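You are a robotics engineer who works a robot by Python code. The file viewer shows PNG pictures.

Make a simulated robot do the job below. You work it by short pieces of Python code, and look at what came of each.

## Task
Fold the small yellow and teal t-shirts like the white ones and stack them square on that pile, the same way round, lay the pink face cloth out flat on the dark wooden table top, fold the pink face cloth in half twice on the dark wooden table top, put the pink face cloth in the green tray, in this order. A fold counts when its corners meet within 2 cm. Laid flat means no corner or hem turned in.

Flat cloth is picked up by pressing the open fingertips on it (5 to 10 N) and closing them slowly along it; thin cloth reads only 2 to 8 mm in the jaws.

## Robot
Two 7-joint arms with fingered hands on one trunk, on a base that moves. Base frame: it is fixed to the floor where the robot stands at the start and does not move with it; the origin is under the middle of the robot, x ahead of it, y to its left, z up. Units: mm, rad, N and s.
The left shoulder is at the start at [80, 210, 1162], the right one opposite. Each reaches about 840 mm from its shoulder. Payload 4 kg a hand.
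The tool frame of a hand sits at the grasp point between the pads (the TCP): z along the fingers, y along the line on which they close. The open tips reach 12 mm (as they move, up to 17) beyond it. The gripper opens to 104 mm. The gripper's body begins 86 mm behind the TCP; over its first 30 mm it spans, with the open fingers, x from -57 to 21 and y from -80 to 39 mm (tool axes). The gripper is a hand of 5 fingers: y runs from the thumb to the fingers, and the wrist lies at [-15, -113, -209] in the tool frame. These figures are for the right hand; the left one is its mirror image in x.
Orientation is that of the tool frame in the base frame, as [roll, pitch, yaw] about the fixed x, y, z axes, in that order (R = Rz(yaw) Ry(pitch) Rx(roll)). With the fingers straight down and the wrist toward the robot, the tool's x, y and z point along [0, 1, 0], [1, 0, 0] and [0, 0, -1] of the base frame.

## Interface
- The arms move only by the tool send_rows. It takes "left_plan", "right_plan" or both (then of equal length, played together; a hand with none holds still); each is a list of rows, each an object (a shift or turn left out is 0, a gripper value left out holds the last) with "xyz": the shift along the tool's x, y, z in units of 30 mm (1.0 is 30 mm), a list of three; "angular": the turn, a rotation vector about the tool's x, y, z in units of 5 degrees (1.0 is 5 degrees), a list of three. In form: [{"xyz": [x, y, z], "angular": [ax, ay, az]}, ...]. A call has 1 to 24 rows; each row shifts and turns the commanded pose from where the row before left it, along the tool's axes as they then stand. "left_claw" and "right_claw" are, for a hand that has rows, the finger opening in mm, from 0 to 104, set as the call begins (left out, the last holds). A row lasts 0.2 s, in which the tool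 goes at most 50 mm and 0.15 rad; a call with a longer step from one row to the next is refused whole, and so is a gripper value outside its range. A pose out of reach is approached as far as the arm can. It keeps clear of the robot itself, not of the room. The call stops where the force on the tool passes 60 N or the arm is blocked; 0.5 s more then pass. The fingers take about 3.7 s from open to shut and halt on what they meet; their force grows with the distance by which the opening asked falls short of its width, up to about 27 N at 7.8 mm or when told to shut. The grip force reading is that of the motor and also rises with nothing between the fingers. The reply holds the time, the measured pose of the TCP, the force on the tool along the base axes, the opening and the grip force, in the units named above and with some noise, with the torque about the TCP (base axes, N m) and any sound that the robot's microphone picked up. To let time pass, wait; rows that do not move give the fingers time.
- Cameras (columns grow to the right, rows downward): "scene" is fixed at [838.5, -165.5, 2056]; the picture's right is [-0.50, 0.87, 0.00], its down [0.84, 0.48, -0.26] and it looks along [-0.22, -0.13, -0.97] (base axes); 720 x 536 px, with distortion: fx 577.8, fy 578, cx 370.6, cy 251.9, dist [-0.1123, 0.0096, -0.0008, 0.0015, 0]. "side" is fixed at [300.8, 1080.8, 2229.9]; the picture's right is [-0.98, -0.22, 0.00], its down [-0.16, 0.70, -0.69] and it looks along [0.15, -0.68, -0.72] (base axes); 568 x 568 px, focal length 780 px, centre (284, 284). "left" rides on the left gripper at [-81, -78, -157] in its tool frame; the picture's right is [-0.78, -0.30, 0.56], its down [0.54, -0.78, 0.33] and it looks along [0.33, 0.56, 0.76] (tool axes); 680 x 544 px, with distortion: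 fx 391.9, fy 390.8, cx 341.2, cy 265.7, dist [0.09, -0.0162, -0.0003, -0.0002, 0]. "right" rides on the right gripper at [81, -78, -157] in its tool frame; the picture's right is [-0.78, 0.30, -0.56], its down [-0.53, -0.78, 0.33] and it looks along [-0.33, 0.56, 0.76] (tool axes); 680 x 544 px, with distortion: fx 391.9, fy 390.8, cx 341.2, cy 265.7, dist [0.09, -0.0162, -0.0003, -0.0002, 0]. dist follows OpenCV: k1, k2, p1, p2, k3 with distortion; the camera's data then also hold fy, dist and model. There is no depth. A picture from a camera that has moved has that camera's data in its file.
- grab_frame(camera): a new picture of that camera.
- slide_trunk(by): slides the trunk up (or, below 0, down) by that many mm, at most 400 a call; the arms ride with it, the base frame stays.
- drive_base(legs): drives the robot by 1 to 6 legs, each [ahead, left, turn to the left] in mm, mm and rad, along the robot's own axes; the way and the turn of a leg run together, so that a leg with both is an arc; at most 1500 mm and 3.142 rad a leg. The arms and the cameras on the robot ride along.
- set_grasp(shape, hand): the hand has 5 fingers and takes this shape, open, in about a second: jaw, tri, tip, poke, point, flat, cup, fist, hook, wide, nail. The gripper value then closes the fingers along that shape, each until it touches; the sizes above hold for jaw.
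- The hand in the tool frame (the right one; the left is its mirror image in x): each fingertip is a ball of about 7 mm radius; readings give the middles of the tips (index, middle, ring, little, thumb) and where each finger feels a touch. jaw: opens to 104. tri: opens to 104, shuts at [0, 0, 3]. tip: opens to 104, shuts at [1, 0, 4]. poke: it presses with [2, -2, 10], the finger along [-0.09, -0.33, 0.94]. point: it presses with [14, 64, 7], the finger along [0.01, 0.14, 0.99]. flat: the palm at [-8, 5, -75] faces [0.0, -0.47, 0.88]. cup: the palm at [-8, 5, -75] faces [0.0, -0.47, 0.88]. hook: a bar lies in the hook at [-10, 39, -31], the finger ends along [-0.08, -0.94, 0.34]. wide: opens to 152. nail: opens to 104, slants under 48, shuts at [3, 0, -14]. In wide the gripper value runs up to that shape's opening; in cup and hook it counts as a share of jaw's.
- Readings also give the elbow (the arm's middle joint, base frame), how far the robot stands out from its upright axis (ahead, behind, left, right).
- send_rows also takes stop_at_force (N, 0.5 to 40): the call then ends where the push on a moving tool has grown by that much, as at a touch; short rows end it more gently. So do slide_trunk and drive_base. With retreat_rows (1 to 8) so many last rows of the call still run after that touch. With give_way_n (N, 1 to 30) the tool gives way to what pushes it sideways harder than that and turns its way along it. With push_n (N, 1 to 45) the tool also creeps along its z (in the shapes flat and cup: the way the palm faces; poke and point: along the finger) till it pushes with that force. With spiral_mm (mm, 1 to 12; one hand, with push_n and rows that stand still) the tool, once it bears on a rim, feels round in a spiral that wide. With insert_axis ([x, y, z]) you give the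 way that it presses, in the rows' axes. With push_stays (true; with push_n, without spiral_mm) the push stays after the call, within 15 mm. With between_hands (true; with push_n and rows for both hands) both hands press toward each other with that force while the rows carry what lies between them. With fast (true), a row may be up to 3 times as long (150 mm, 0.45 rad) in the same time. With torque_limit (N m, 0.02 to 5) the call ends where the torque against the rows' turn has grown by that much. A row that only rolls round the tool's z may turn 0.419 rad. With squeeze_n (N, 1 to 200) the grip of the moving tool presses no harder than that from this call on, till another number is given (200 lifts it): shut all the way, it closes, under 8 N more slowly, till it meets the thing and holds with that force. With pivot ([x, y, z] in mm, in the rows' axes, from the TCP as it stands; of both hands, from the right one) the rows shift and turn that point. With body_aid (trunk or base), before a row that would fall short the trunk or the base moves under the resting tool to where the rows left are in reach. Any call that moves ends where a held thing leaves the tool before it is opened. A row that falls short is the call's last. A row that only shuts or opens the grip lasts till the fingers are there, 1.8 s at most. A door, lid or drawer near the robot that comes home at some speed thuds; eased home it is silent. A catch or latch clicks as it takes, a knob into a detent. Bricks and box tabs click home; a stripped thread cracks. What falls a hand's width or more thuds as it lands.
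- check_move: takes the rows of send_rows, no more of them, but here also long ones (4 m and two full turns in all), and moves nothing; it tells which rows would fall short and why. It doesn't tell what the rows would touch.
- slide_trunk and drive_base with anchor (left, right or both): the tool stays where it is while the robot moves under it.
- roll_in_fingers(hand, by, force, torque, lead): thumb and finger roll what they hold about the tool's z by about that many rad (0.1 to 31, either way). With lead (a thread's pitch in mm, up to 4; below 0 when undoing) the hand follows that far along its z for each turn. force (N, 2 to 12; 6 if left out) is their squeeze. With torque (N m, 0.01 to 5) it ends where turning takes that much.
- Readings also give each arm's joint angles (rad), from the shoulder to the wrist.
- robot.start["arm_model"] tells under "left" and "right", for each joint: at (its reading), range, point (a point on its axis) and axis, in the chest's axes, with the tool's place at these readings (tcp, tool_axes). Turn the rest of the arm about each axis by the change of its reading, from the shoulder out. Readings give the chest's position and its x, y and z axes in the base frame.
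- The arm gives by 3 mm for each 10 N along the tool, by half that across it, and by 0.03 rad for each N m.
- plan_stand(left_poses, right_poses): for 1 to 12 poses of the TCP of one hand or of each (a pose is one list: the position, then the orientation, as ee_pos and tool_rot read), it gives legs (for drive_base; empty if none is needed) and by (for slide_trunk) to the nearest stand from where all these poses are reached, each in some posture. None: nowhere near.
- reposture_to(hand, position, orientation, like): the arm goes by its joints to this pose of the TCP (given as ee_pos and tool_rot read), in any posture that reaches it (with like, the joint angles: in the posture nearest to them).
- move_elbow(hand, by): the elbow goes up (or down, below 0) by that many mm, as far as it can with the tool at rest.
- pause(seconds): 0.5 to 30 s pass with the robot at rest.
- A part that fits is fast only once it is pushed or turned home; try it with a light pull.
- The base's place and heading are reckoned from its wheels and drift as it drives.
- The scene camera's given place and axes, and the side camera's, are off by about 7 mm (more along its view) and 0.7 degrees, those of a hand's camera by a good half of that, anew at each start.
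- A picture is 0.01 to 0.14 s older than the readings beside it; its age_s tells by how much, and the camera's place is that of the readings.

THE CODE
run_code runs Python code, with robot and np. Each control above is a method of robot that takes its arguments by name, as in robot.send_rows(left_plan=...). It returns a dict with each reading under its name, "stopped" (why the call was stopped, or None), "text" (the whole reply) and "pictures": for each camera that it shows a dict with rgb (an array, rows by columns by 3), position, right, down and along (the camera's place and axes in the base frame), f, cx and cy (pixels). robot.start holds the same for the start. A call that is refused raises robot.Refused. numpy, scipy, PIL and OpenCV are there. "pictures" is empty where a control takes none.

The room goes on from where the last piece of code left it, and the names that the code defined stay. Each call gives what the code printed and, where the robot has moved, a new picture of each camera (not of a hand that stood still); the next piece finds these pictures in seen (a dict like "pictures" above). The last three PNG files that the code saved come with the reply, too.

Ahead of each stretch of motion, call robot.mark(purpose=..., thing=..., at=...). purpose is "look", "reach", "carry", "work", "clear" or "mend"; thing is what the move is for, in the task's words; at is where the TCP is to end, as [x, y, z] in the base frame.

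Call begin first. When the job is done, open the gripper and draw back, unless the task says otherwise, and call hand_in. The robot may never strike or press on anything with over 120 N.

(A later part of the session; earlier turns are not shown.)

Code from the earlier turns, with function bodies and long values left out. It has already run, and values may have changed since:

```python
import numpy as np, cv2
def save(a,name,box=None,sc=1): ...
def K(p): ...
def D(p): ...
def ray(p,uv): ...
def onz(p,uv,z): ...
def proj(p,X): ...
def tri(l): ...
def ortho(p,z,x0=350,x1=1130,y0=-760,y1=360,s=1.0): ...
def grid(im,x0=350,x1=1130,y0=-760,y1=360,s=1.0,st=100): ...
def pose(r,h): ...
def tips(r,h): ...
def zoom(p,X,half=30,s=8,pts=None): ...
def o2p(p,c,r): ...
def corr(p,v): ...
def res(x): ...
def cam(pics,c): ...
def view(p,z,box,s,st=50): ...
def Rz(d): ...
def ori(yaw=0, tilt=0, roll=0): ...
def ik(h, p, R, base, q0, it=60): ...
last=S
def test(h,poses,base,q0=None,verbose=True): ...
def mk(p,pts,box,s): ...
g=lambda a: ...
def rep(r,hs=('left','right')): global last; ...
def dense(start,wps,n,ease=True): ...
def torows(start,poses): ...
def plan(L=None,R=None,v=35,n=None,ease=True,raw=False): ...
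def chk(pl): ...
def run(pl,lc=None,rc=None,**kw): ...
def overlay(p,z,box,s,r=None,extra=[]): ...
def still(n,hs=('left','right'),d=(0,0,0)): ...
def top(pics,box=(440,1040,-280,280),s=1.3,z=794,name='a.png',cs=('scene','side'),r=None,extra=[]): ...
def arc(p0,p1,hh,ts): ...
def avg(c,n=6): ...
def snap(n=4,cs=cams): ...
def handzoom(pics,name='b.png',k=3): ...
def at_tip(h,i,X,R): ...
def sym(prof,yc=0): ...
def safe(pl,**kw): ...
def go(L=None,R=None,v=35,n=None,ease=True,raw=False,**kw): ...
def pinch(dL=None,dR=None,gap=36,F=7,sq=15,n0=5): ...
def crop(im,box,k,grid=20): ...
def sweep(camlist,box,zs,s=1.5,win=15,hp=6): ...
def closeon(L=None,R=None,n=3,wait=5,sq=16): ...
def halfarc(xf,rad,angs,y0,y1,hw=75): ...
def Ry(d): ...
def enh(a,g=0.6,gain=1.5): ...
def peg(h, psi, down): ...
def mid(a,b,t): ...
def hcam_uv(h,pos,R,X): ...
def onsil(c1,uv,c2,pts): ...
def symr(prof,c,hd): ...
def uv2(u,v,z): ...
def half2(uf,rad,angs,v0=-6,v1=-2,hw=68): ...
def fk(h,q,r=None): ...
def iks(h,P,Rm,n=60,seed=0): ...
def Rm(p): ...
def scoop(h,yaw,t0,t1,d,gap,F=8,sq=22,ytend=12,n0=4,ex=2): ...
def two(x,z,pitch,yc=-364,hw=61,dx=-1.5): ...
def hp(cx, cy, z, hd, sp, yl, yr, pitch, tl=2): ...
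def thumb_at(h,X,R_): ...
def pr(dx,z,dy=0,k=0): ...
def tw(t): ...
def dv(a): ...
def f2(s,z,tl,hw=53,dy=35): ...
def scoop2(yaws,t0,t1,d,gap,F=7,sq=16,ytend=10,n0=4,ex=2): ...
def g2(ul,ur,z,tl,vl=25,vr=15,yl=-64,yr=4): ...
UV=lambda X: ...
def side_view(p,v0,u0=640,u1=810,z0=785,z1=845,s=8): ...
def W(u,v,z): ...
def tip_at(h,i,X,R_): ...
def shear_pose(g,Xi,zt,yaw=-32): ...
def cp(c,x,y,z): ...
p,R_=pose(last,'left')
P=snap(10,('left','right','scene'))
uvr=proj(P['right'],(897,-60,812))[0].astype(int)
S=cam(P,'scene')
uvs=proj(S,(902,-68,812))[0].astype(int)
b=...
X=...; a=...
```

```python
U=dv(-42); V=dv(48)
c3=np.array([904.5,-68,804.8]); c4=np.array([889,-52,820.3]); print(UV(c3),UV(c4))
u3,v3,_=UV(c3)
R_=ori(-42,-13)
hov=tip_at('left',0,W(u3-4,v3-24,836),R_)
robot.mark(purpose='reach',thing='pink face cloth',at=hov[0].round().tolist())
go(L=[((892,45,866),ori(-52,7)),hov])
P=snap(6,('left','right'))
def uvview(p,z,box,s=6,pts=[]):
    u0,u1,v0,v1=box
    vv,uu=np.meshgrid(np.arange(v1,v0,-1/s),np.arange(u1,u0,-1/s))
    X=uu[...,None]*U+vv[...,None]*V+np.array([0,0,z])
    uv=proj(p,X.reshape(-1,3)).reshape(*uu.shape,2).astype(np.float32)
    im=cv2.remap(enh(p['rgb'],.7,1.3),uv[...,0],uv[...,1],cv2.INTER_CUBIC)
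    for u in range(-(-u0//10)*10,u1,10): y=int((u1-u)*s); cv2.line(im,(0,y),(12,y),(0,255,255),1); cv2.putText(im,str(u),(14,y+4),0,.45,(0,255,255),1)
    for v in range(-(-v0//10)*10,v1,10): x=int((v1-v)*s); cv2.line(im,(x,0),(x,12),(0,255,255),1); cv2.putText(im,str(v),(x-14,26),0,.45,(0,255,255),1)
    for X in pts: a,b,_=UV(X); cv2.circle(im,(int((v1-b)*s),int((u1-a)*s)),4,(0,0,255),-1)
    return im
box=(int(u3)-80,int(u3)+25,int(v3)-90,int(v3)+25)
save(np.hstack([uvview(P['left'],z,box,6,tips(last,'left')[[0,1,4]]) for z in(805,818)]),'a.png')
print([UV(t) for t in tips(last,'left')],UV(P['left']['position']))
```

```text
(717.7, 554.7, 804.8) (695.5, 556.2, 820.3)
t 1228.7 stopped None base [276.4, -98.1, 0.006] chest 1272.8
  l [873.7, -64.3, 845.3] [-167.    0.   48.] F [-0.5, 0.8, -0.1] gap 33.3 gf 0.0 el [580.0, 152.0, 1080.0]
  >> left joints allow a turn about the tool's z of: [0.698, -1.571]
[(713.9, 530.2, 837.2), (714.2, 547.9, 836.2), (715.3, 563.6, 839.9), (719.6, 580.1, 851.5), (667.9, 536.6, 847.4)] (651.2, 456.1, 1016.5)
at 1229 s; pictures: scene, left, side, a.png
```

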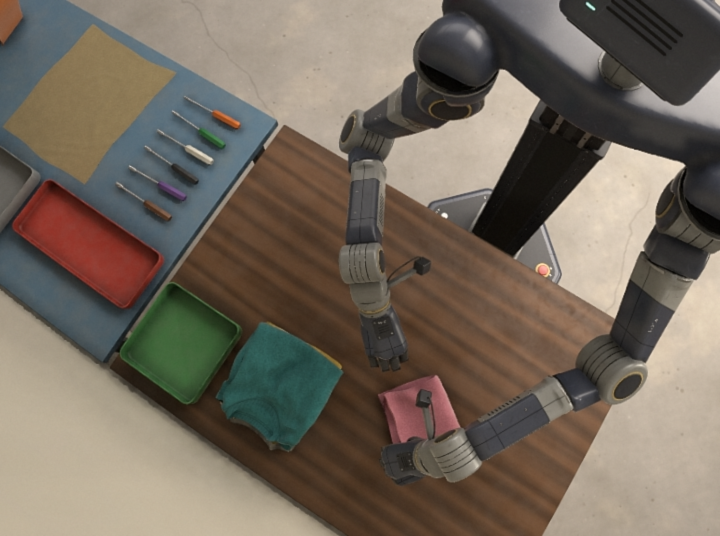

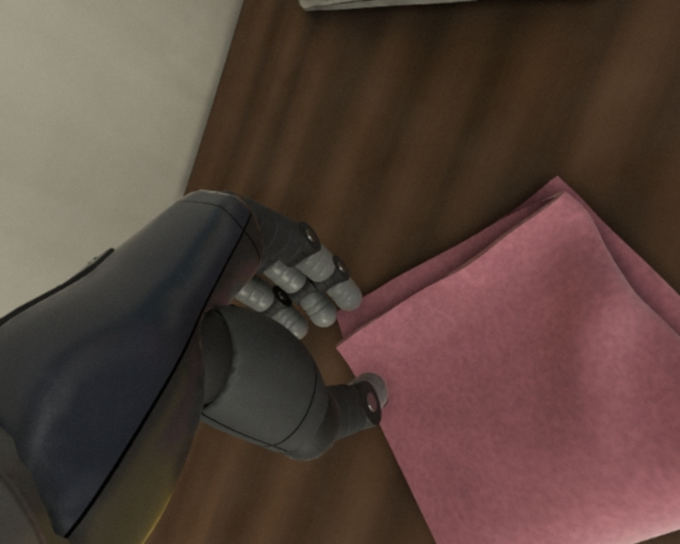

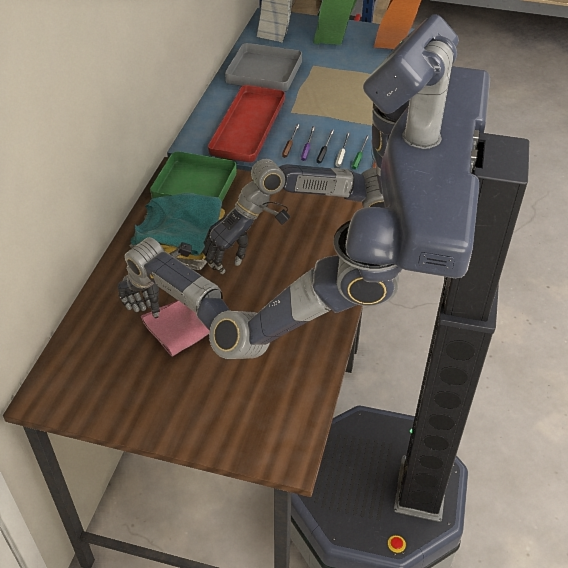

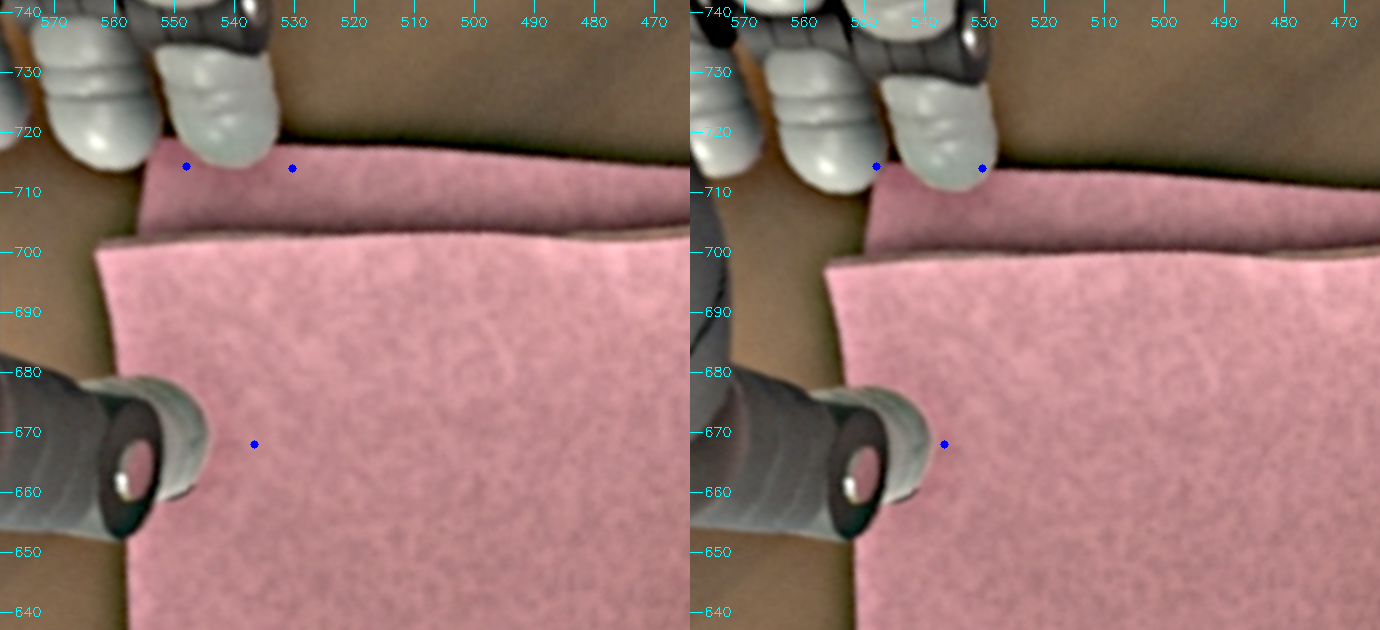

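```python
Xi=W(715.5,531,802.8)
a,t=shear_pose(33,Xi,814.5,-42); print(t)
robot.mark(purpose='work',thing='pink face cloth',at=a[0].round().tolist())
go(L=[a],n=5)
print([UV(t) for t in tips(last,'left')])
b,t=shear_pose(25,Xi,814.5,-42); print(t)
pl=plan(L=[b],n=2,ease=False); pl['left_plan']+=[{'xyz':[0,0,0]}]*1
run(pl,lc=last['left_finger_gap']-3.3,squeeze_n=8)
P=snap(6,('left','right'))
save(np.hstack([uvview(P['left'],z,box,6,tips(last,'left')[[0,1,4]]) for z in(805,818)]),'a.png')
print([UV(t) for t in tips(last,'left')],UV(P['left']['position']))
```

```text
-12.49999999999961
t 1230.2 stopped None base [276.4, -98.1, 0.006] chest 1272.9
  l [875.3, -64.7, 812.0] [-167.    0.   48.] F [-0.8, 1.5, 3.4] gap 33.3 gf 0.0 el [578.0, 141.0, 1075.0]
  >> left joints allow a turn about the tool's z of: [0.524, -1.396]
[(715.3, 531.0, 804.0), (715.7, 548.7, 802.9), (716.8, 564.4, 806.6), (721.1, 580.9, 818.2), (669.3, 537.3, 814.0)]
-15.099999999999646
t 1231.2 stopped None base [276.4, -98.1, 0.006] chest 1272.9
  l [878.9, -67.8, 811.7] [-165.   -0.   48.] F [0.4, 1.3, 0.9] gap 23.4 gf 1.6 el [586.0, 131.0, 1084.0]
  >> left joints allow a turn about the tool's z of: [0.349, -1.396]
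[(715.6, 532.1, 803.5), (716.6, 548.0, 802.7), (712.9, 565.9, 808.0), (718.8, 580.9, 819.2), (682.2, 538.0, 813.5)] (662.8, 455.5, 983.3)
at 1231 s; pictures: scene, left, side, a.png
```

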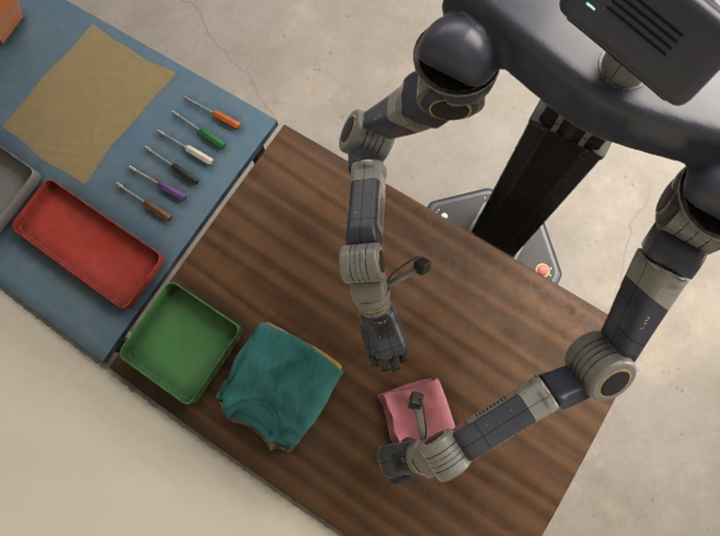

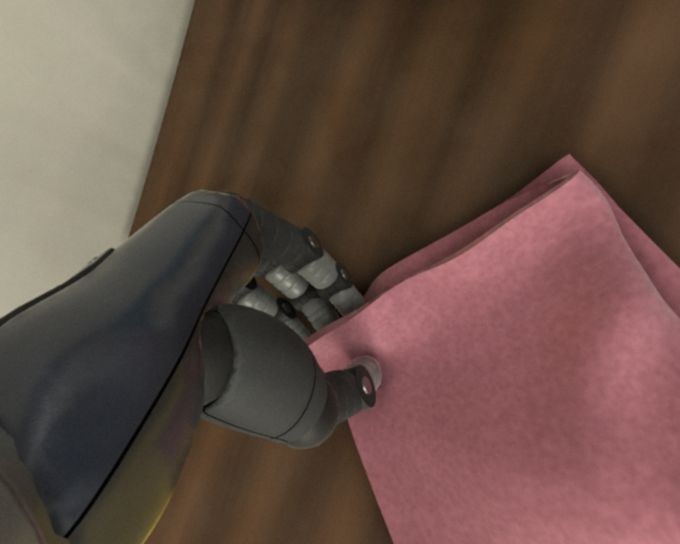

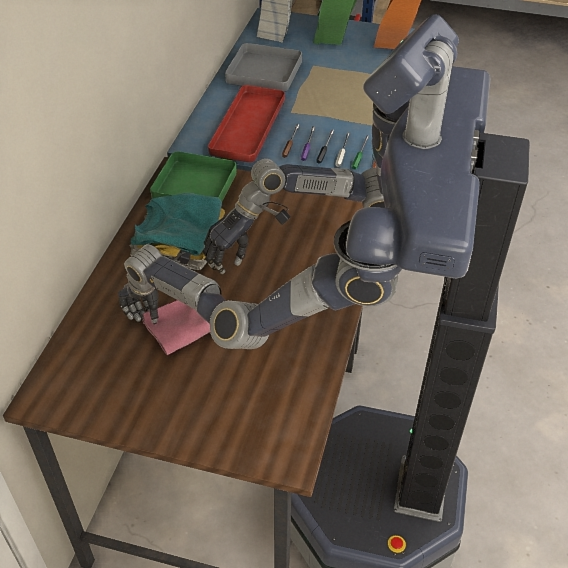

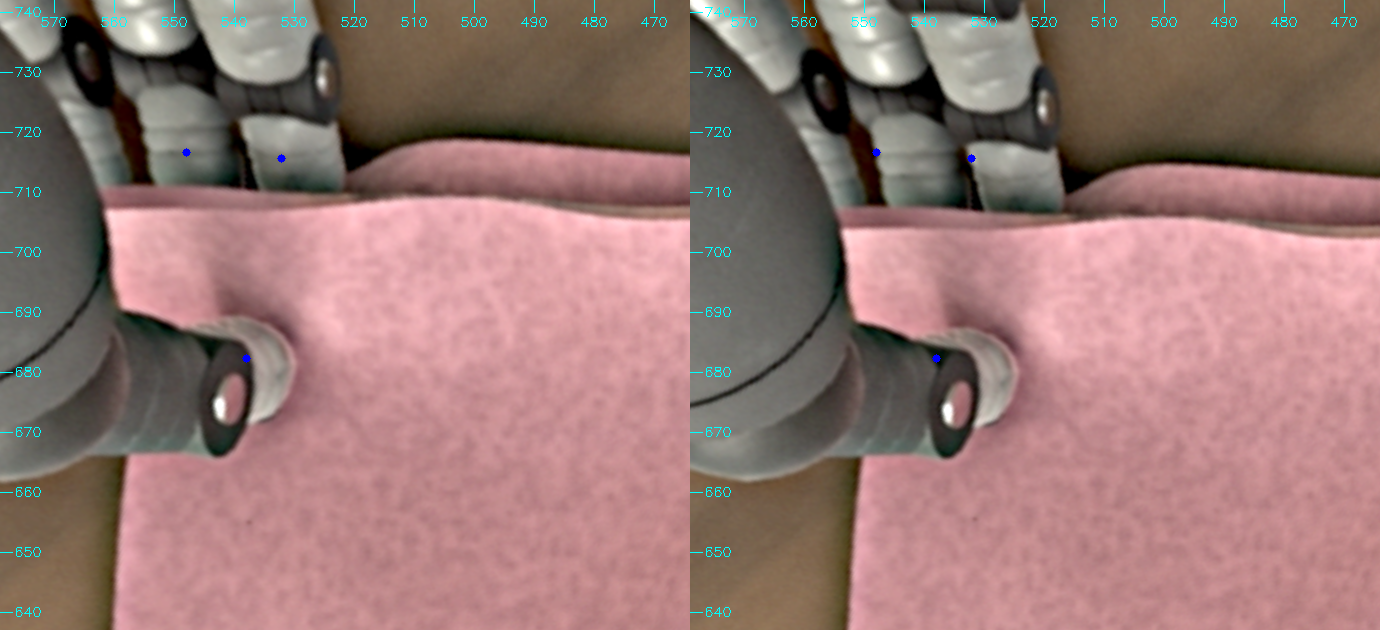

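```python
p,R_=pose(last,'left')
robot.mark(purpose='work',thing='pink face cloth',at=(p+W(0,0,36)).round().tolist())
go(L=[(p+W(3,0,7),R_)],n=2,ease=False)
go(L=[(p+W(6,0,20),ori(-42,-12)),(p+W(0,0,36),ori(-42,-8))],n=4,lc=30,squeeze_n=16)
P=snap(6,('left','right','scene'))
save(np.hstack([uvview(P['left'],z,box,6,tips(last,'left')[[0,1,4]]) for z in(805,820)]),'a.png')
save(np.hstack([uvview(P['right'],z,box,6) for z in(805,820)]),'b.png')
print([UV(t) for t in tips(last,'left')],UV(P['left']['position']),UV(P['right']['position']))
```

```text
t 1232.0 stopped None base [276.4, -98.1, 0.006] chest 1272.8
  l [881.3, -70.4, 818.0] [-165.   -0.   48.] F [0.1, 1.3, -1.6] gap 22.8 gf 0.7 el [588.1, 130.0, 1086.0]
  >> left joints allow a turn about the tool's z of: [0.349, -1.396]
t 1232.9 stopped stopped in row 3 (left hand): the held thing left the tool; the commanded pose is now the measured one base [276.4, -98.1, 0.006] chest 1272.8
  l [881.6, -70.2, 839.6] [-169.    0.   48.] F [0.4, -0.3, -1.3] gap 31.5 gf 0.1 el [579.0, 147.0, 1078.0]
  >> left joints allow a turn about the tool's z of: [0.524, -1.571] | stopped in row 3 (left hand): the held thing left the tool; the commanded pose is now the measured one
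Traceback (most recent call last):
  File "code412", line 4, in <module>
    go(L=[(p+W(6,0,20),ori(-42,-12)),(p+W(0,0,36),ori(-42,-8))],n=4,lc=30,squeeze_n=16)
    ~~^^^^^^^^^^^^^^^^^^^^^^^^^^^^^^^^^^^^^^^^^^^^^^^^^^^^^^^^^^^^^^^^^^^^^^^^^^^^^^^^^
  File "code78", line 9, in go
    def go(L=None,R=None,v=35,n=None,ease=True,raw=False,**kw): return safe(plan(L,R,v,n,ease,raw),**kw)
                                                                       ~~~~^^^^^^^^^^^^^^^^^^^^^^^^^^^^^
  File "code78", line 7, in safe
    if r['stopped'] or 'out of reach' in r['text']: raise RuntimeError('stopped/out of reach')
                                                    ^^^^^^^^^^^^^^^^^^^^^^^^^^^^^^^^^^^^^^^^^^
RuntimeError: stopped/out of reach
at 1233 s; pictures: scene, left, side
```

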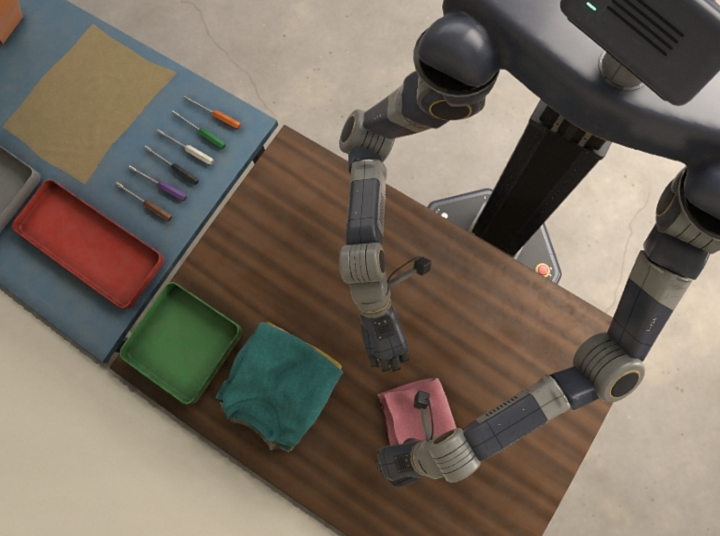

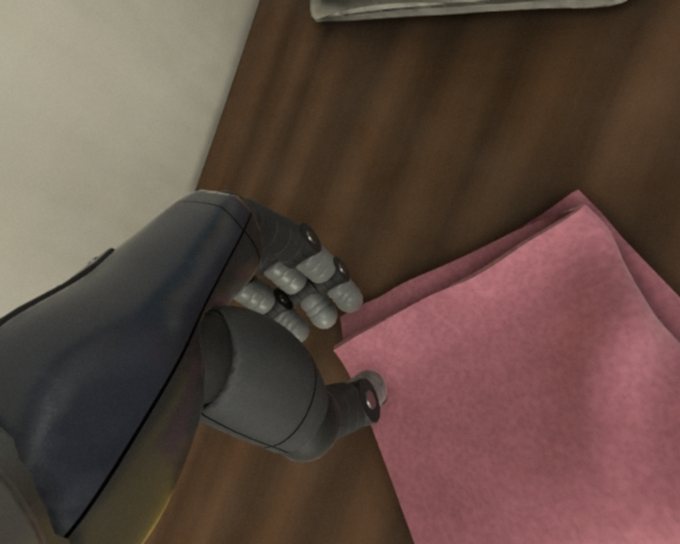

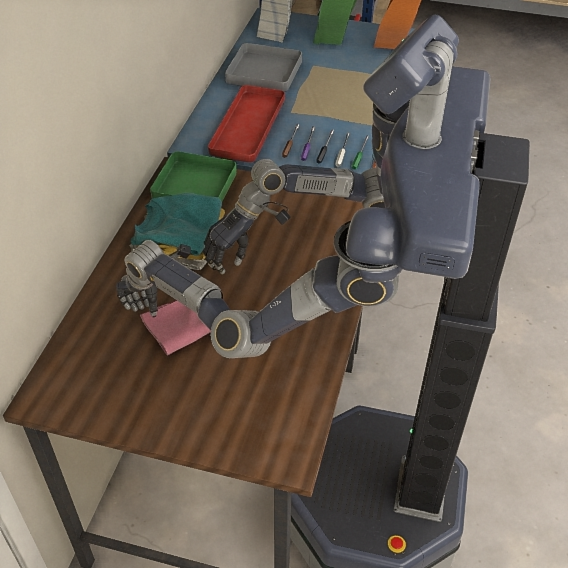

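```python
P=snap(6,('left','right','scene'))
save(np.hstack([uvview(P['left'],z,box,6,tips(last,'left')[[0,1,4]]) for z in(805,820)]),'a.png')
save(np.hstack([uvview(P['right'],z,box,6) for z in(805,820)]),'b.png')
print([UV(t) for t in tips(last,'left')],UV(P['left']['position']),UV(P['right']['position']))
```

```text
[(722.4, 531.7, 832.1), (722.9, 549.1, 831.2), (723.3, 565.1, 834.3), (727.3, 579.6, 846.3), (679.2, 537.8, 841.3)] (655.5, 457.3, 1009.3) (583.2, 243.0, 1056.4)
at 1233 s; pictures: a.png, b.png
```

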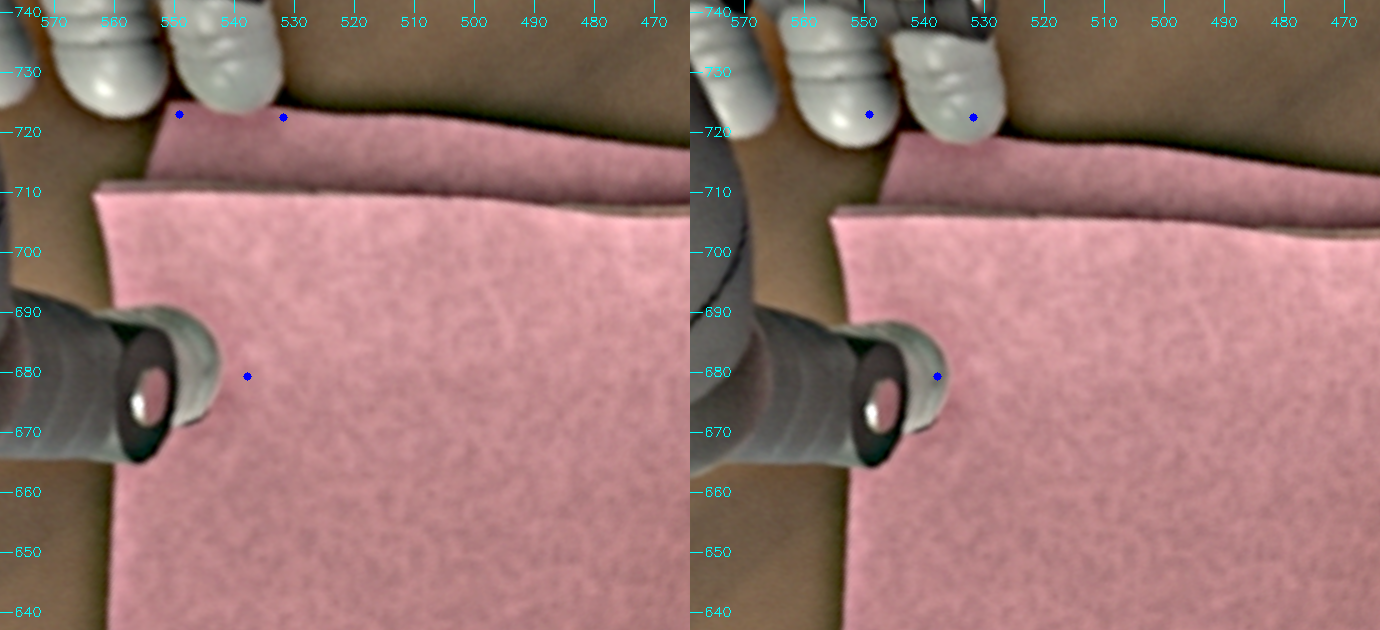

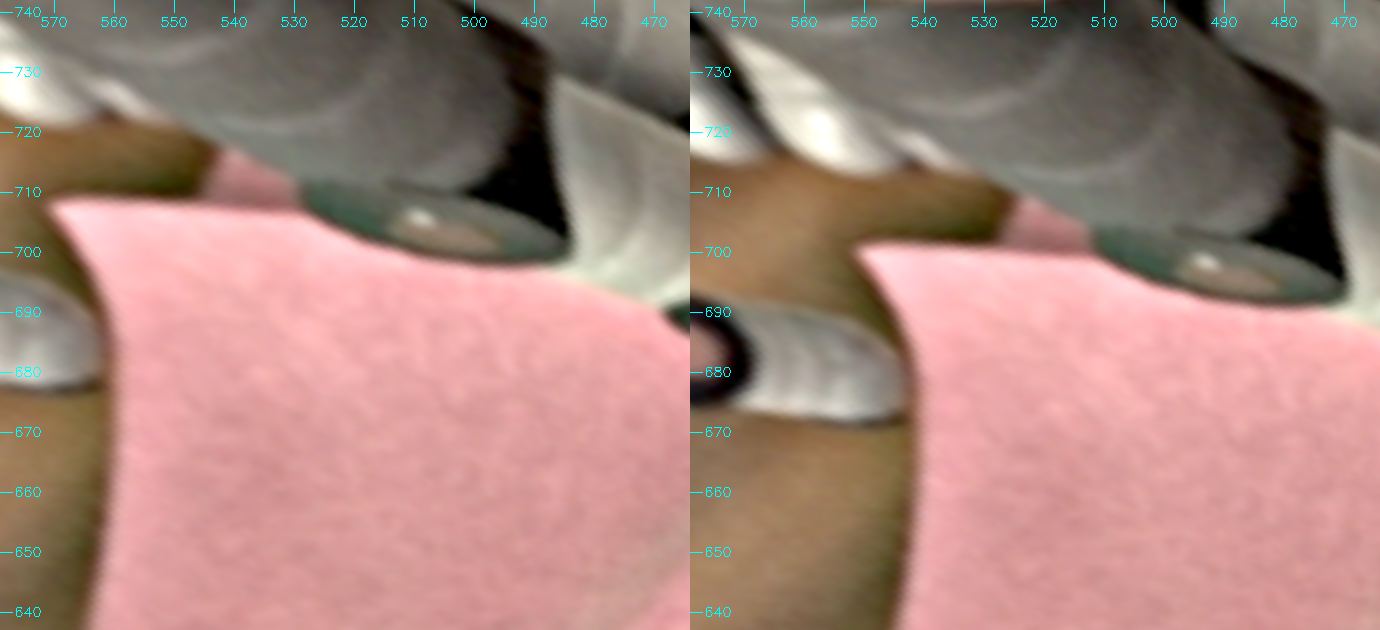

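```python
R_=ori(-42,-17,-6)
t_=np.array(last['left_fingertips']); print([UV(R_@(t-t_[1])) for t in t_])
ws=[tip_at('left',1,W(*q),R_) for q in[(709,536,836),(703,536,829),(706,536,819),(708,536,811),(708.5,536,807.5)]]
robot.mark(purpose='work',thing='pink face cloth',at=ws[-1][0].round().tolist())
go(L=ws,n=9)
r=rep(robot.pause(seconds=1.0),('left',))
P=snap(6,('left',))
save(np.hstack([uvview(P['left'],z,box,6,tips(last,'left')[[0,1,2,4]]) for z in(803,811)]),'a.png')
print([UV(t) for t in tips(last,'left')])
```

```text
[(0.0, -17.2, 2.5), (0.0, 0.0, 0.0), (0.3, 16.2, 1.5), (5.3, 31.9, 11.6), (-42.0, -10.9, 15.8)]
t 1235.1 stopped None base [276.4, -98.1, 0.006] chest 1272.9
  l [863.7, -71.2, 820.2] [-163.    6.   50.] F [-0.5, 2.1, 3.2] gap 29.7 gf 0.0 el [587.0, 130.0, 1085.0]
  >> left joints allow a turn about the tool's z of: [0.349, -1.396]
t 1236.1 stopped None base [276.4, -98.1, 0.006] chest 1272.9
  l [863.6, -71.3, 820.3] [-163.    6.   50.] F [-1.1, 2.6, 3.9] gap 27.6 gf 0.0 el [587.0, 130.0, 1085.0]
  >> left_mean force: [-0.76, 2.45, 3.44] | right_mean force: [-0.21, 0.34, 1.48]
[(708.7, 518.6, 810.7), (708.2, 535.4, 808.6), (711.5, 552.6, 810.9), (715.9, 568.2, 820.1), (666.9, 524.9, 824.0)]
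at 1236 s; pictures: scene, left, side, a.png
```

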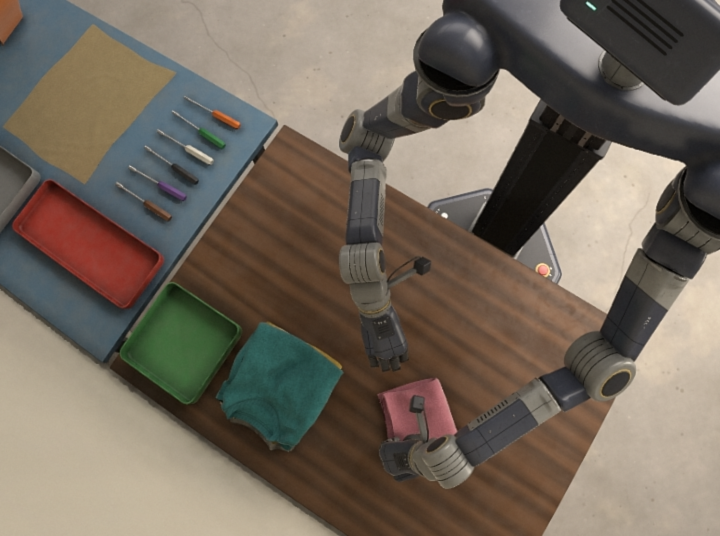

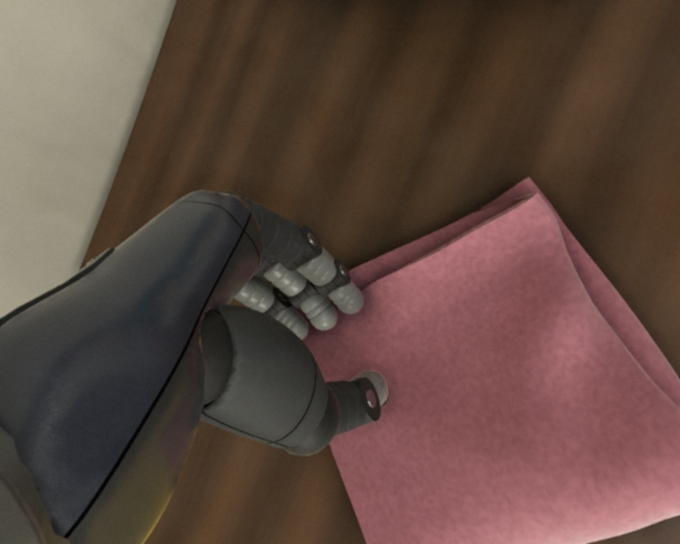

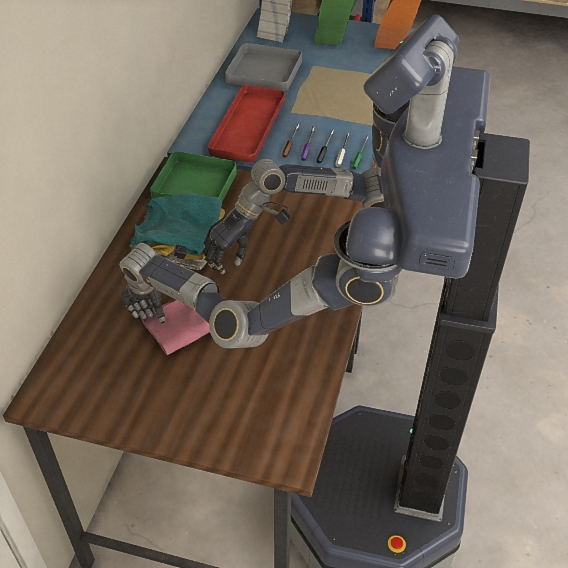

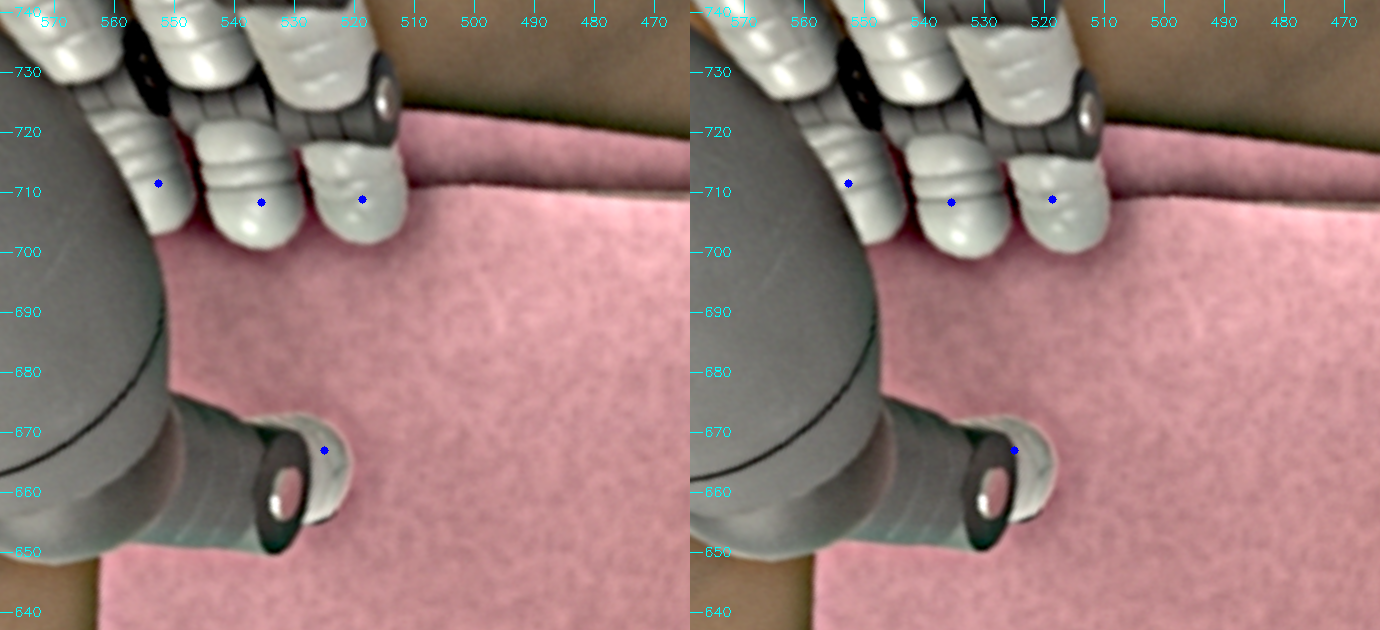

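```python
p,R_=pose(last,'left')
go(L=[(p+W(0,0,-2.6),R_)],n=2); r=rep(robot.pause(seconds=0.6),('left',))
print([UV(t) for t in tips(last,'left')])
X=(905,112,828)
robot.mark(purpose='clear',thing='pink face cloth',at=list(X))
go(L=[(p+W(0,0,12),R_),(p+W(4,14,36),ori(-43,-8,-3)),((893,30,862),ori(-52,10)),(X,ori(-62,26))])
P=snap(10,('left','right','scene'))
save(side_view(P['left'],555,580,750),'a.png')
uv=proj(P['left'],W(716,554,808))[0].astype(int)
a=crop(enh(P['left']['rgb'],0.6,1.3),(uv[0]-25,uv[1]-32,uv[0]+45,uv[1]+33),10,10)
uv=proj(P['right'],W(716,554,808))[0].astype(int)
b=crop(enh(P['right']['rgb'],0.6,1.3),(uv[0]-35,uv[1]-35,uv[0]+35,uv[1]+30),10,10)
S=cam(P,'scene'); uv=proj(S,W(722,552,808))[0].astype(int)
c=crop(enh(P['scene']['rgb'],0.7,1.2),(uv[0]-15,uv[1]-20,uv[0]+15,uv[1]+13),20,5)[:650]
save(np.hstack([a,b,c]),'b.png')
```

```text
t 1236.9 stopped None base [276.4, -98.1, 0.006] chest 1272.9
  l [864.4, -71.5, 819.0] [-163.    6.   50.] F [-1.8, 2.5, 5.5] gap 28.8 gf 0.1 el [587.0, 129.0, 1086.0]
  >> left joints allow a turn about the tool's z of: [0.349, -1.396]
t 1237.5 stopped None base [276.4, -98.1, 0.006] chest 1272.9
  l [864.5, -71.4, 818.9] [-163.    6.   50.] F [-1.6, 1.9, 5.3] gap 29.7 gf 0.2 el [587.0, 129.0, 1085.0]
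  >> left_mean force: [-1.7, 2.09, 5.39] | right_mean force: [-0.96, -0.22, 1.85]
[(710.5, 519.7, 808.3), (710.9, 535.5, 808.1), (711.1, 552.3, 809.8), (716.6, 568.8, 818.8), (667.6, 525.4, 822.5)]
t 1240.4 stopped None base [276.4, -98.1, 0.006] chest 1273.1
  l [904.6, 113.1, 825.8] [154.   0.  28.] F [-1.9, -0.2, -0.2] gap 28.8 gf 0.0 el [556.0, 214.0, 1077.0]
  >> left joints allow a turn about the tool's z of: [0.0, -3.316]
at 1240 s; pictures: scene, left, side, a.png, b.png
```

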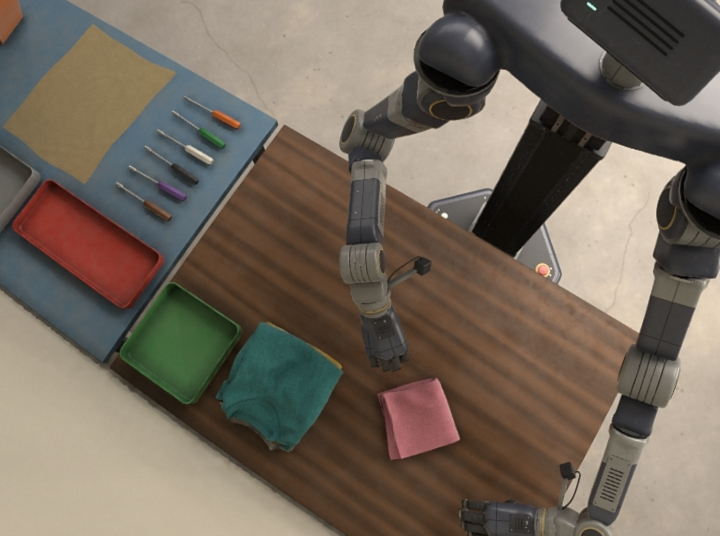

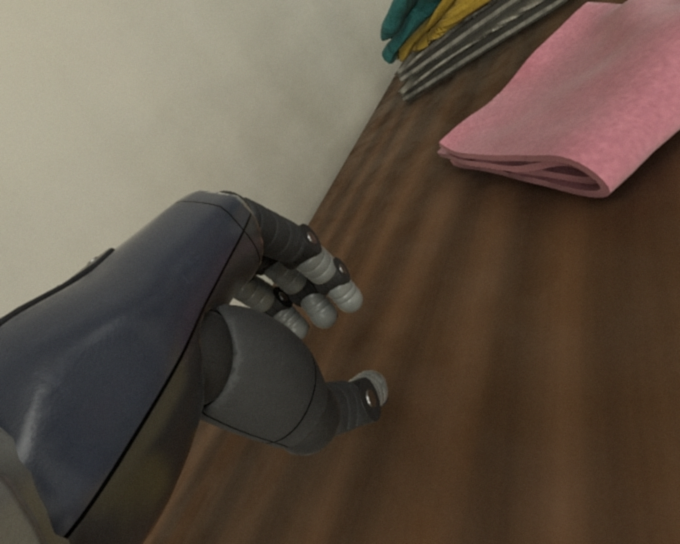

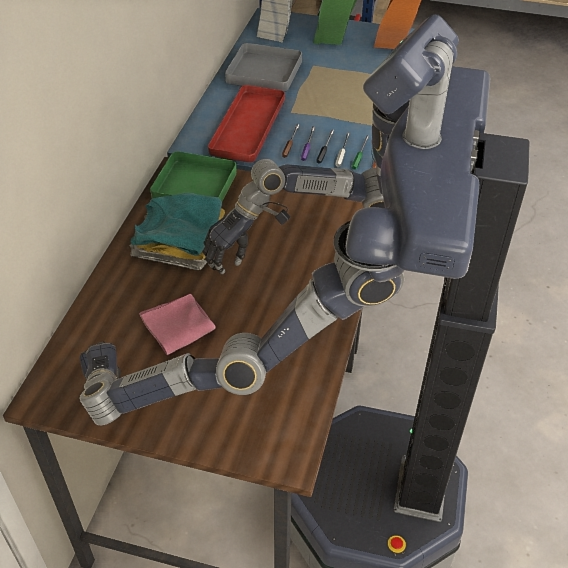

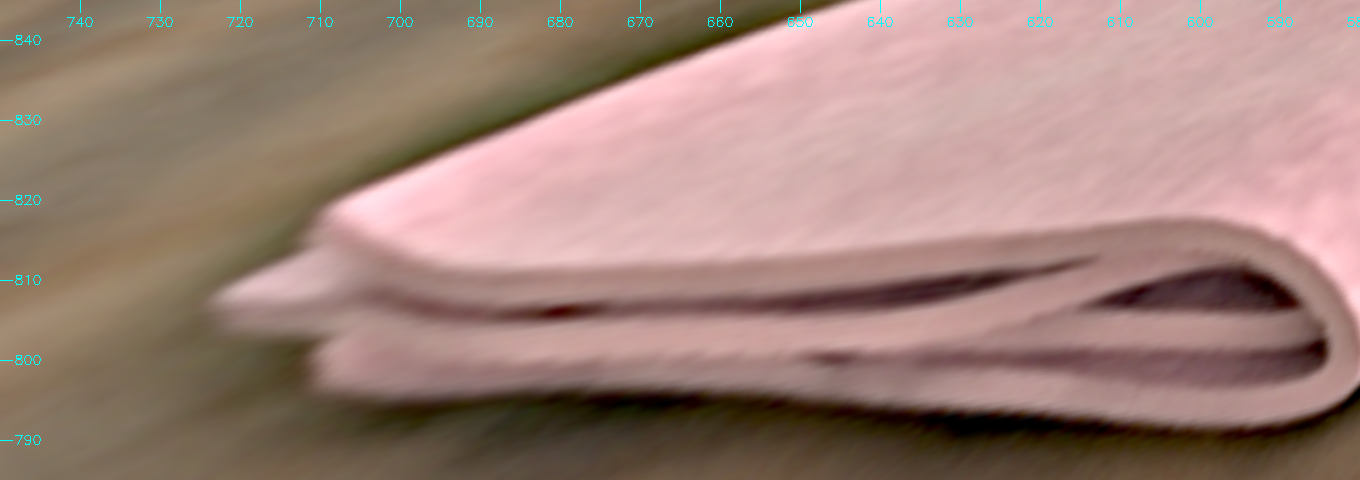

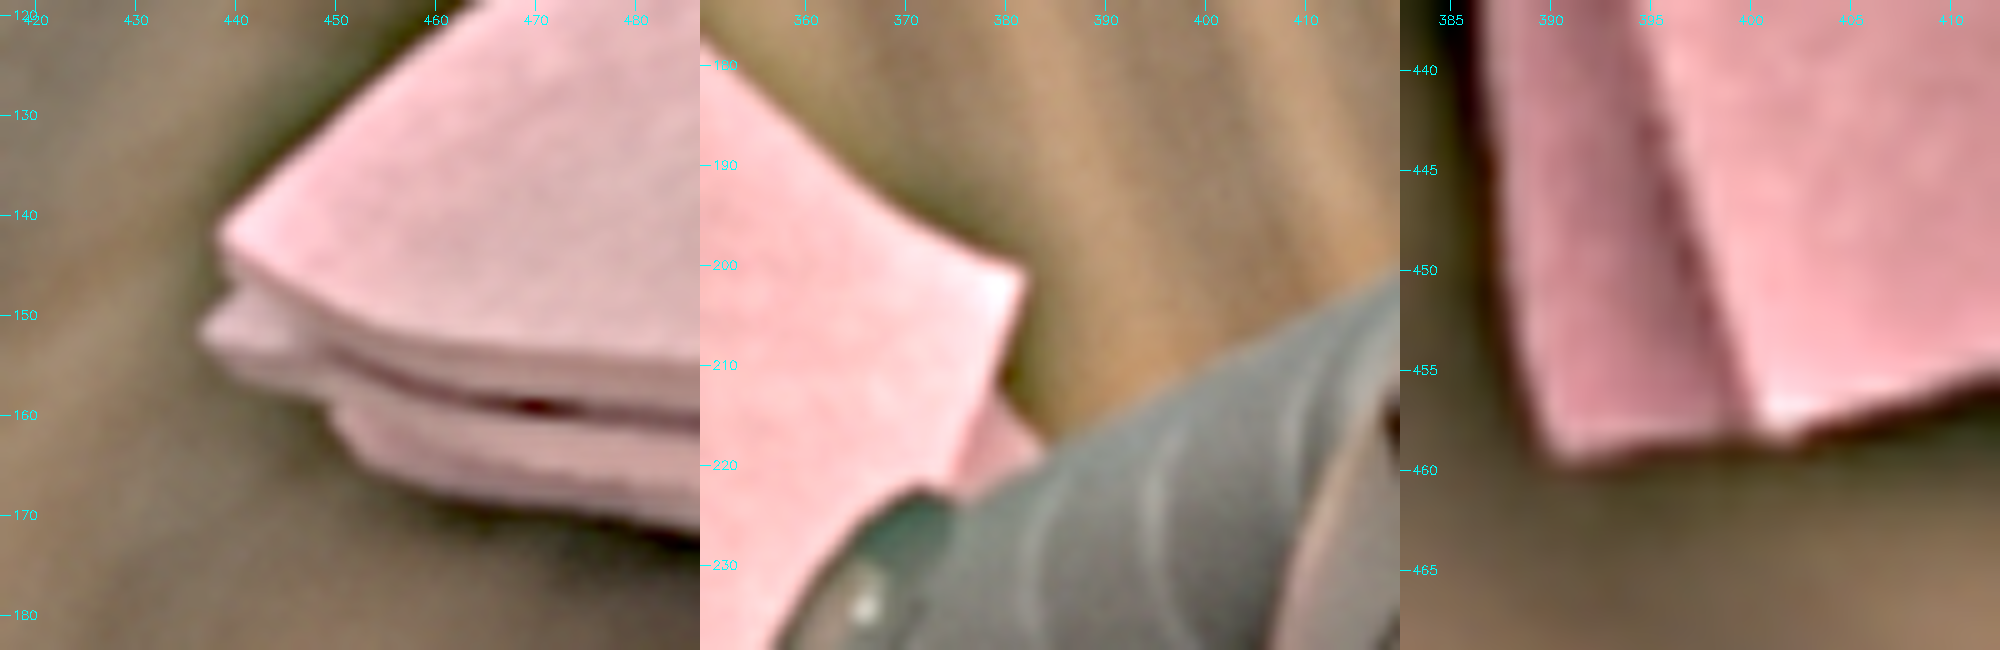

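```python
P=snap(16,('scene',))
S=cam(P,'scene'); print(UV(S['position']))
from scipy.ndimage import map_coordinates
def prof(p,v0,v1,u0,u1,z):
    us=np.arange(u0,u1,0.5); out=[]
    for v in np.arange(v0,v1,1.):
        uv=proj(p,[W(u,v,z) for u in us]); out.append([map_coordinates(p['rgb'][...,c].astype(float),[uv[:,1],uv[:,0]],order=3) for c in range(3)])
    return us,np.mean(out,0)
for v0,v1 in[(540,548),(520,528),(490,498)]:
    us,pr=prof(S,v0,v1,695,745,808)
    print(v0,[(float(u),int(x)) for u,x in zip(us[::3],pr[0][::3])])
save(uvview(S,808,(570,760,400,580),5),'a.png')
```

```text
(733.8, 434.7, 2057.0)
540 [(695.0, 162), (696.5, 162), (698.0, 163), (699.5, 163), (701.0, 164), (702.5, 168), (704.0, 171), (705.5, 175), (707.0, 177), (708.5, 178), (710.0, 179), (711.5, 181), (713.0, 181), (714.5, 182), (716.0, 179), (717.5, 165), (719.0, 134), (720.5, 113), (722.0, 111), (723.5, 114), (725.0, 117), (726.5, 119), (728.0, 123), (729.5, 126), (731.0, 129), (732.5, 132), (734.0, 133), (735.5, 133), (737.0, 134), (738.5, 126), (740.0, 96), (741.5, 65), (743.0, 55), (744.5, 56)]
520 [(695.0, 167), (696.5, 170), (698.0, 172), (699.5, 174), (701.0, 175), (702.5, 173), (704.0, 171), (705.5, 170), (707.0, 170), (708.5, 172), (710.0, 174), (711.5, 175), (713.0, 175), (714.5, 174), (716.0, 171), (717.5, 154), (719.0, 128), (720.5, 113), (722.0, 114), (723.5, 117), (725.0, 119), (726.5, 119), (728.0, 121), (729.5, 124), (731.0, 127), (732.5, 129), (734.0, 129), (735.5, 118), (737.0, 91), (738.5, 64), (740.0, 55), (741.5, 55), (743.0, 57), (744.5, 59)]
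490 [(695.0, 164), (696.5, 167), (698.0, 167), (699.5, 168), (701.0, 168), (702.5, 169), (704.0, 168), (705.5, 168), (707.0, 169), (708.5, 169), (710.0, 170), (711.5, 170), (713.0, 169), (714.5, 159), (716.0, 129), (717.5, 107), (719.0, 103), (720.5, 105), (722.0, 107), (723.5, 108), (725.0, 111), (726.5, 113), (728.0, 111), (729.5, 96), (731.0, 71), (732.5, 48), (734.0, 39), (735.5, 40), (737.0, 43), (738.5, 45), (740.0, 49), (741.5, 52), (743.0, 55), (744.5, 57)]
at 1240 s; pictures: a.png
```

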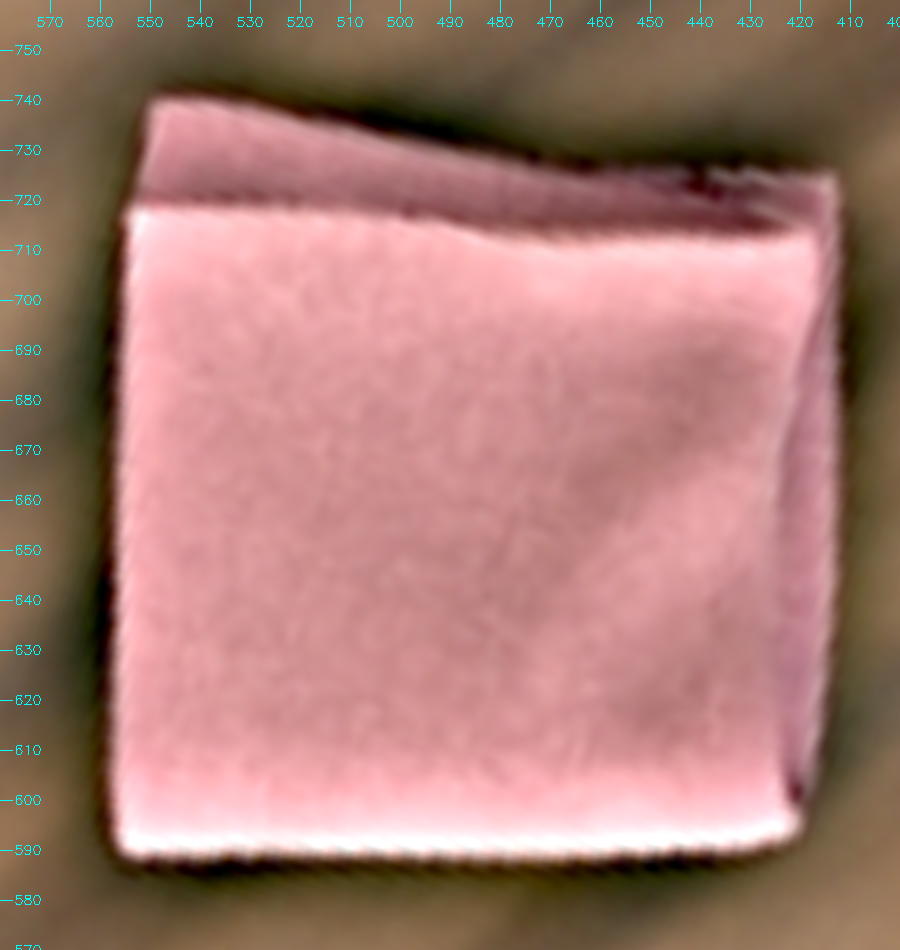

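```python
R_=ori(-42,-14)
hov=tip_at('left',4,W(704,538,842),R_)
robot.mark(purpose='reach',thing='pink face cloth',at=hov[0].round().tolist())
go(L=[((900,40,866),ori(-52,7)),hov],lc=26)
P=snap(6,('left',))
box=(660,765,465,580)
save(np.hstack([uvview(P['left'],z,box,6,tips(last,'left')[[0,1,4]]) for z in(805,818)]),'a.png')
print([UV(t) for t in tips(last,'left')],UV(P['left']['position']))
```

```text
t 1242.5 stopped None base [276.4, -98.1, 0.006] chest 1273.0
  l [899.3, -87.8, 839.5] [-166.    0.   48.] F [0.6, 0.7, -0.1] gap 24.6 gf 0.0 el [603.0, 111.0, 1107.0]
  >> left joints allow a turn about the tool's z of: [0.349, -1.222]
[(745.4, 530.0, 830.8), (745.5, 547.9, 831.1), (746.8, 563.1, 834.3), (751.3, 578.0, 845.9), (706.0, 536.4, 841.9)] (690.1, 455.3, 1011.3)
at 1242 s; pictures: scene, left, side, a.png
```

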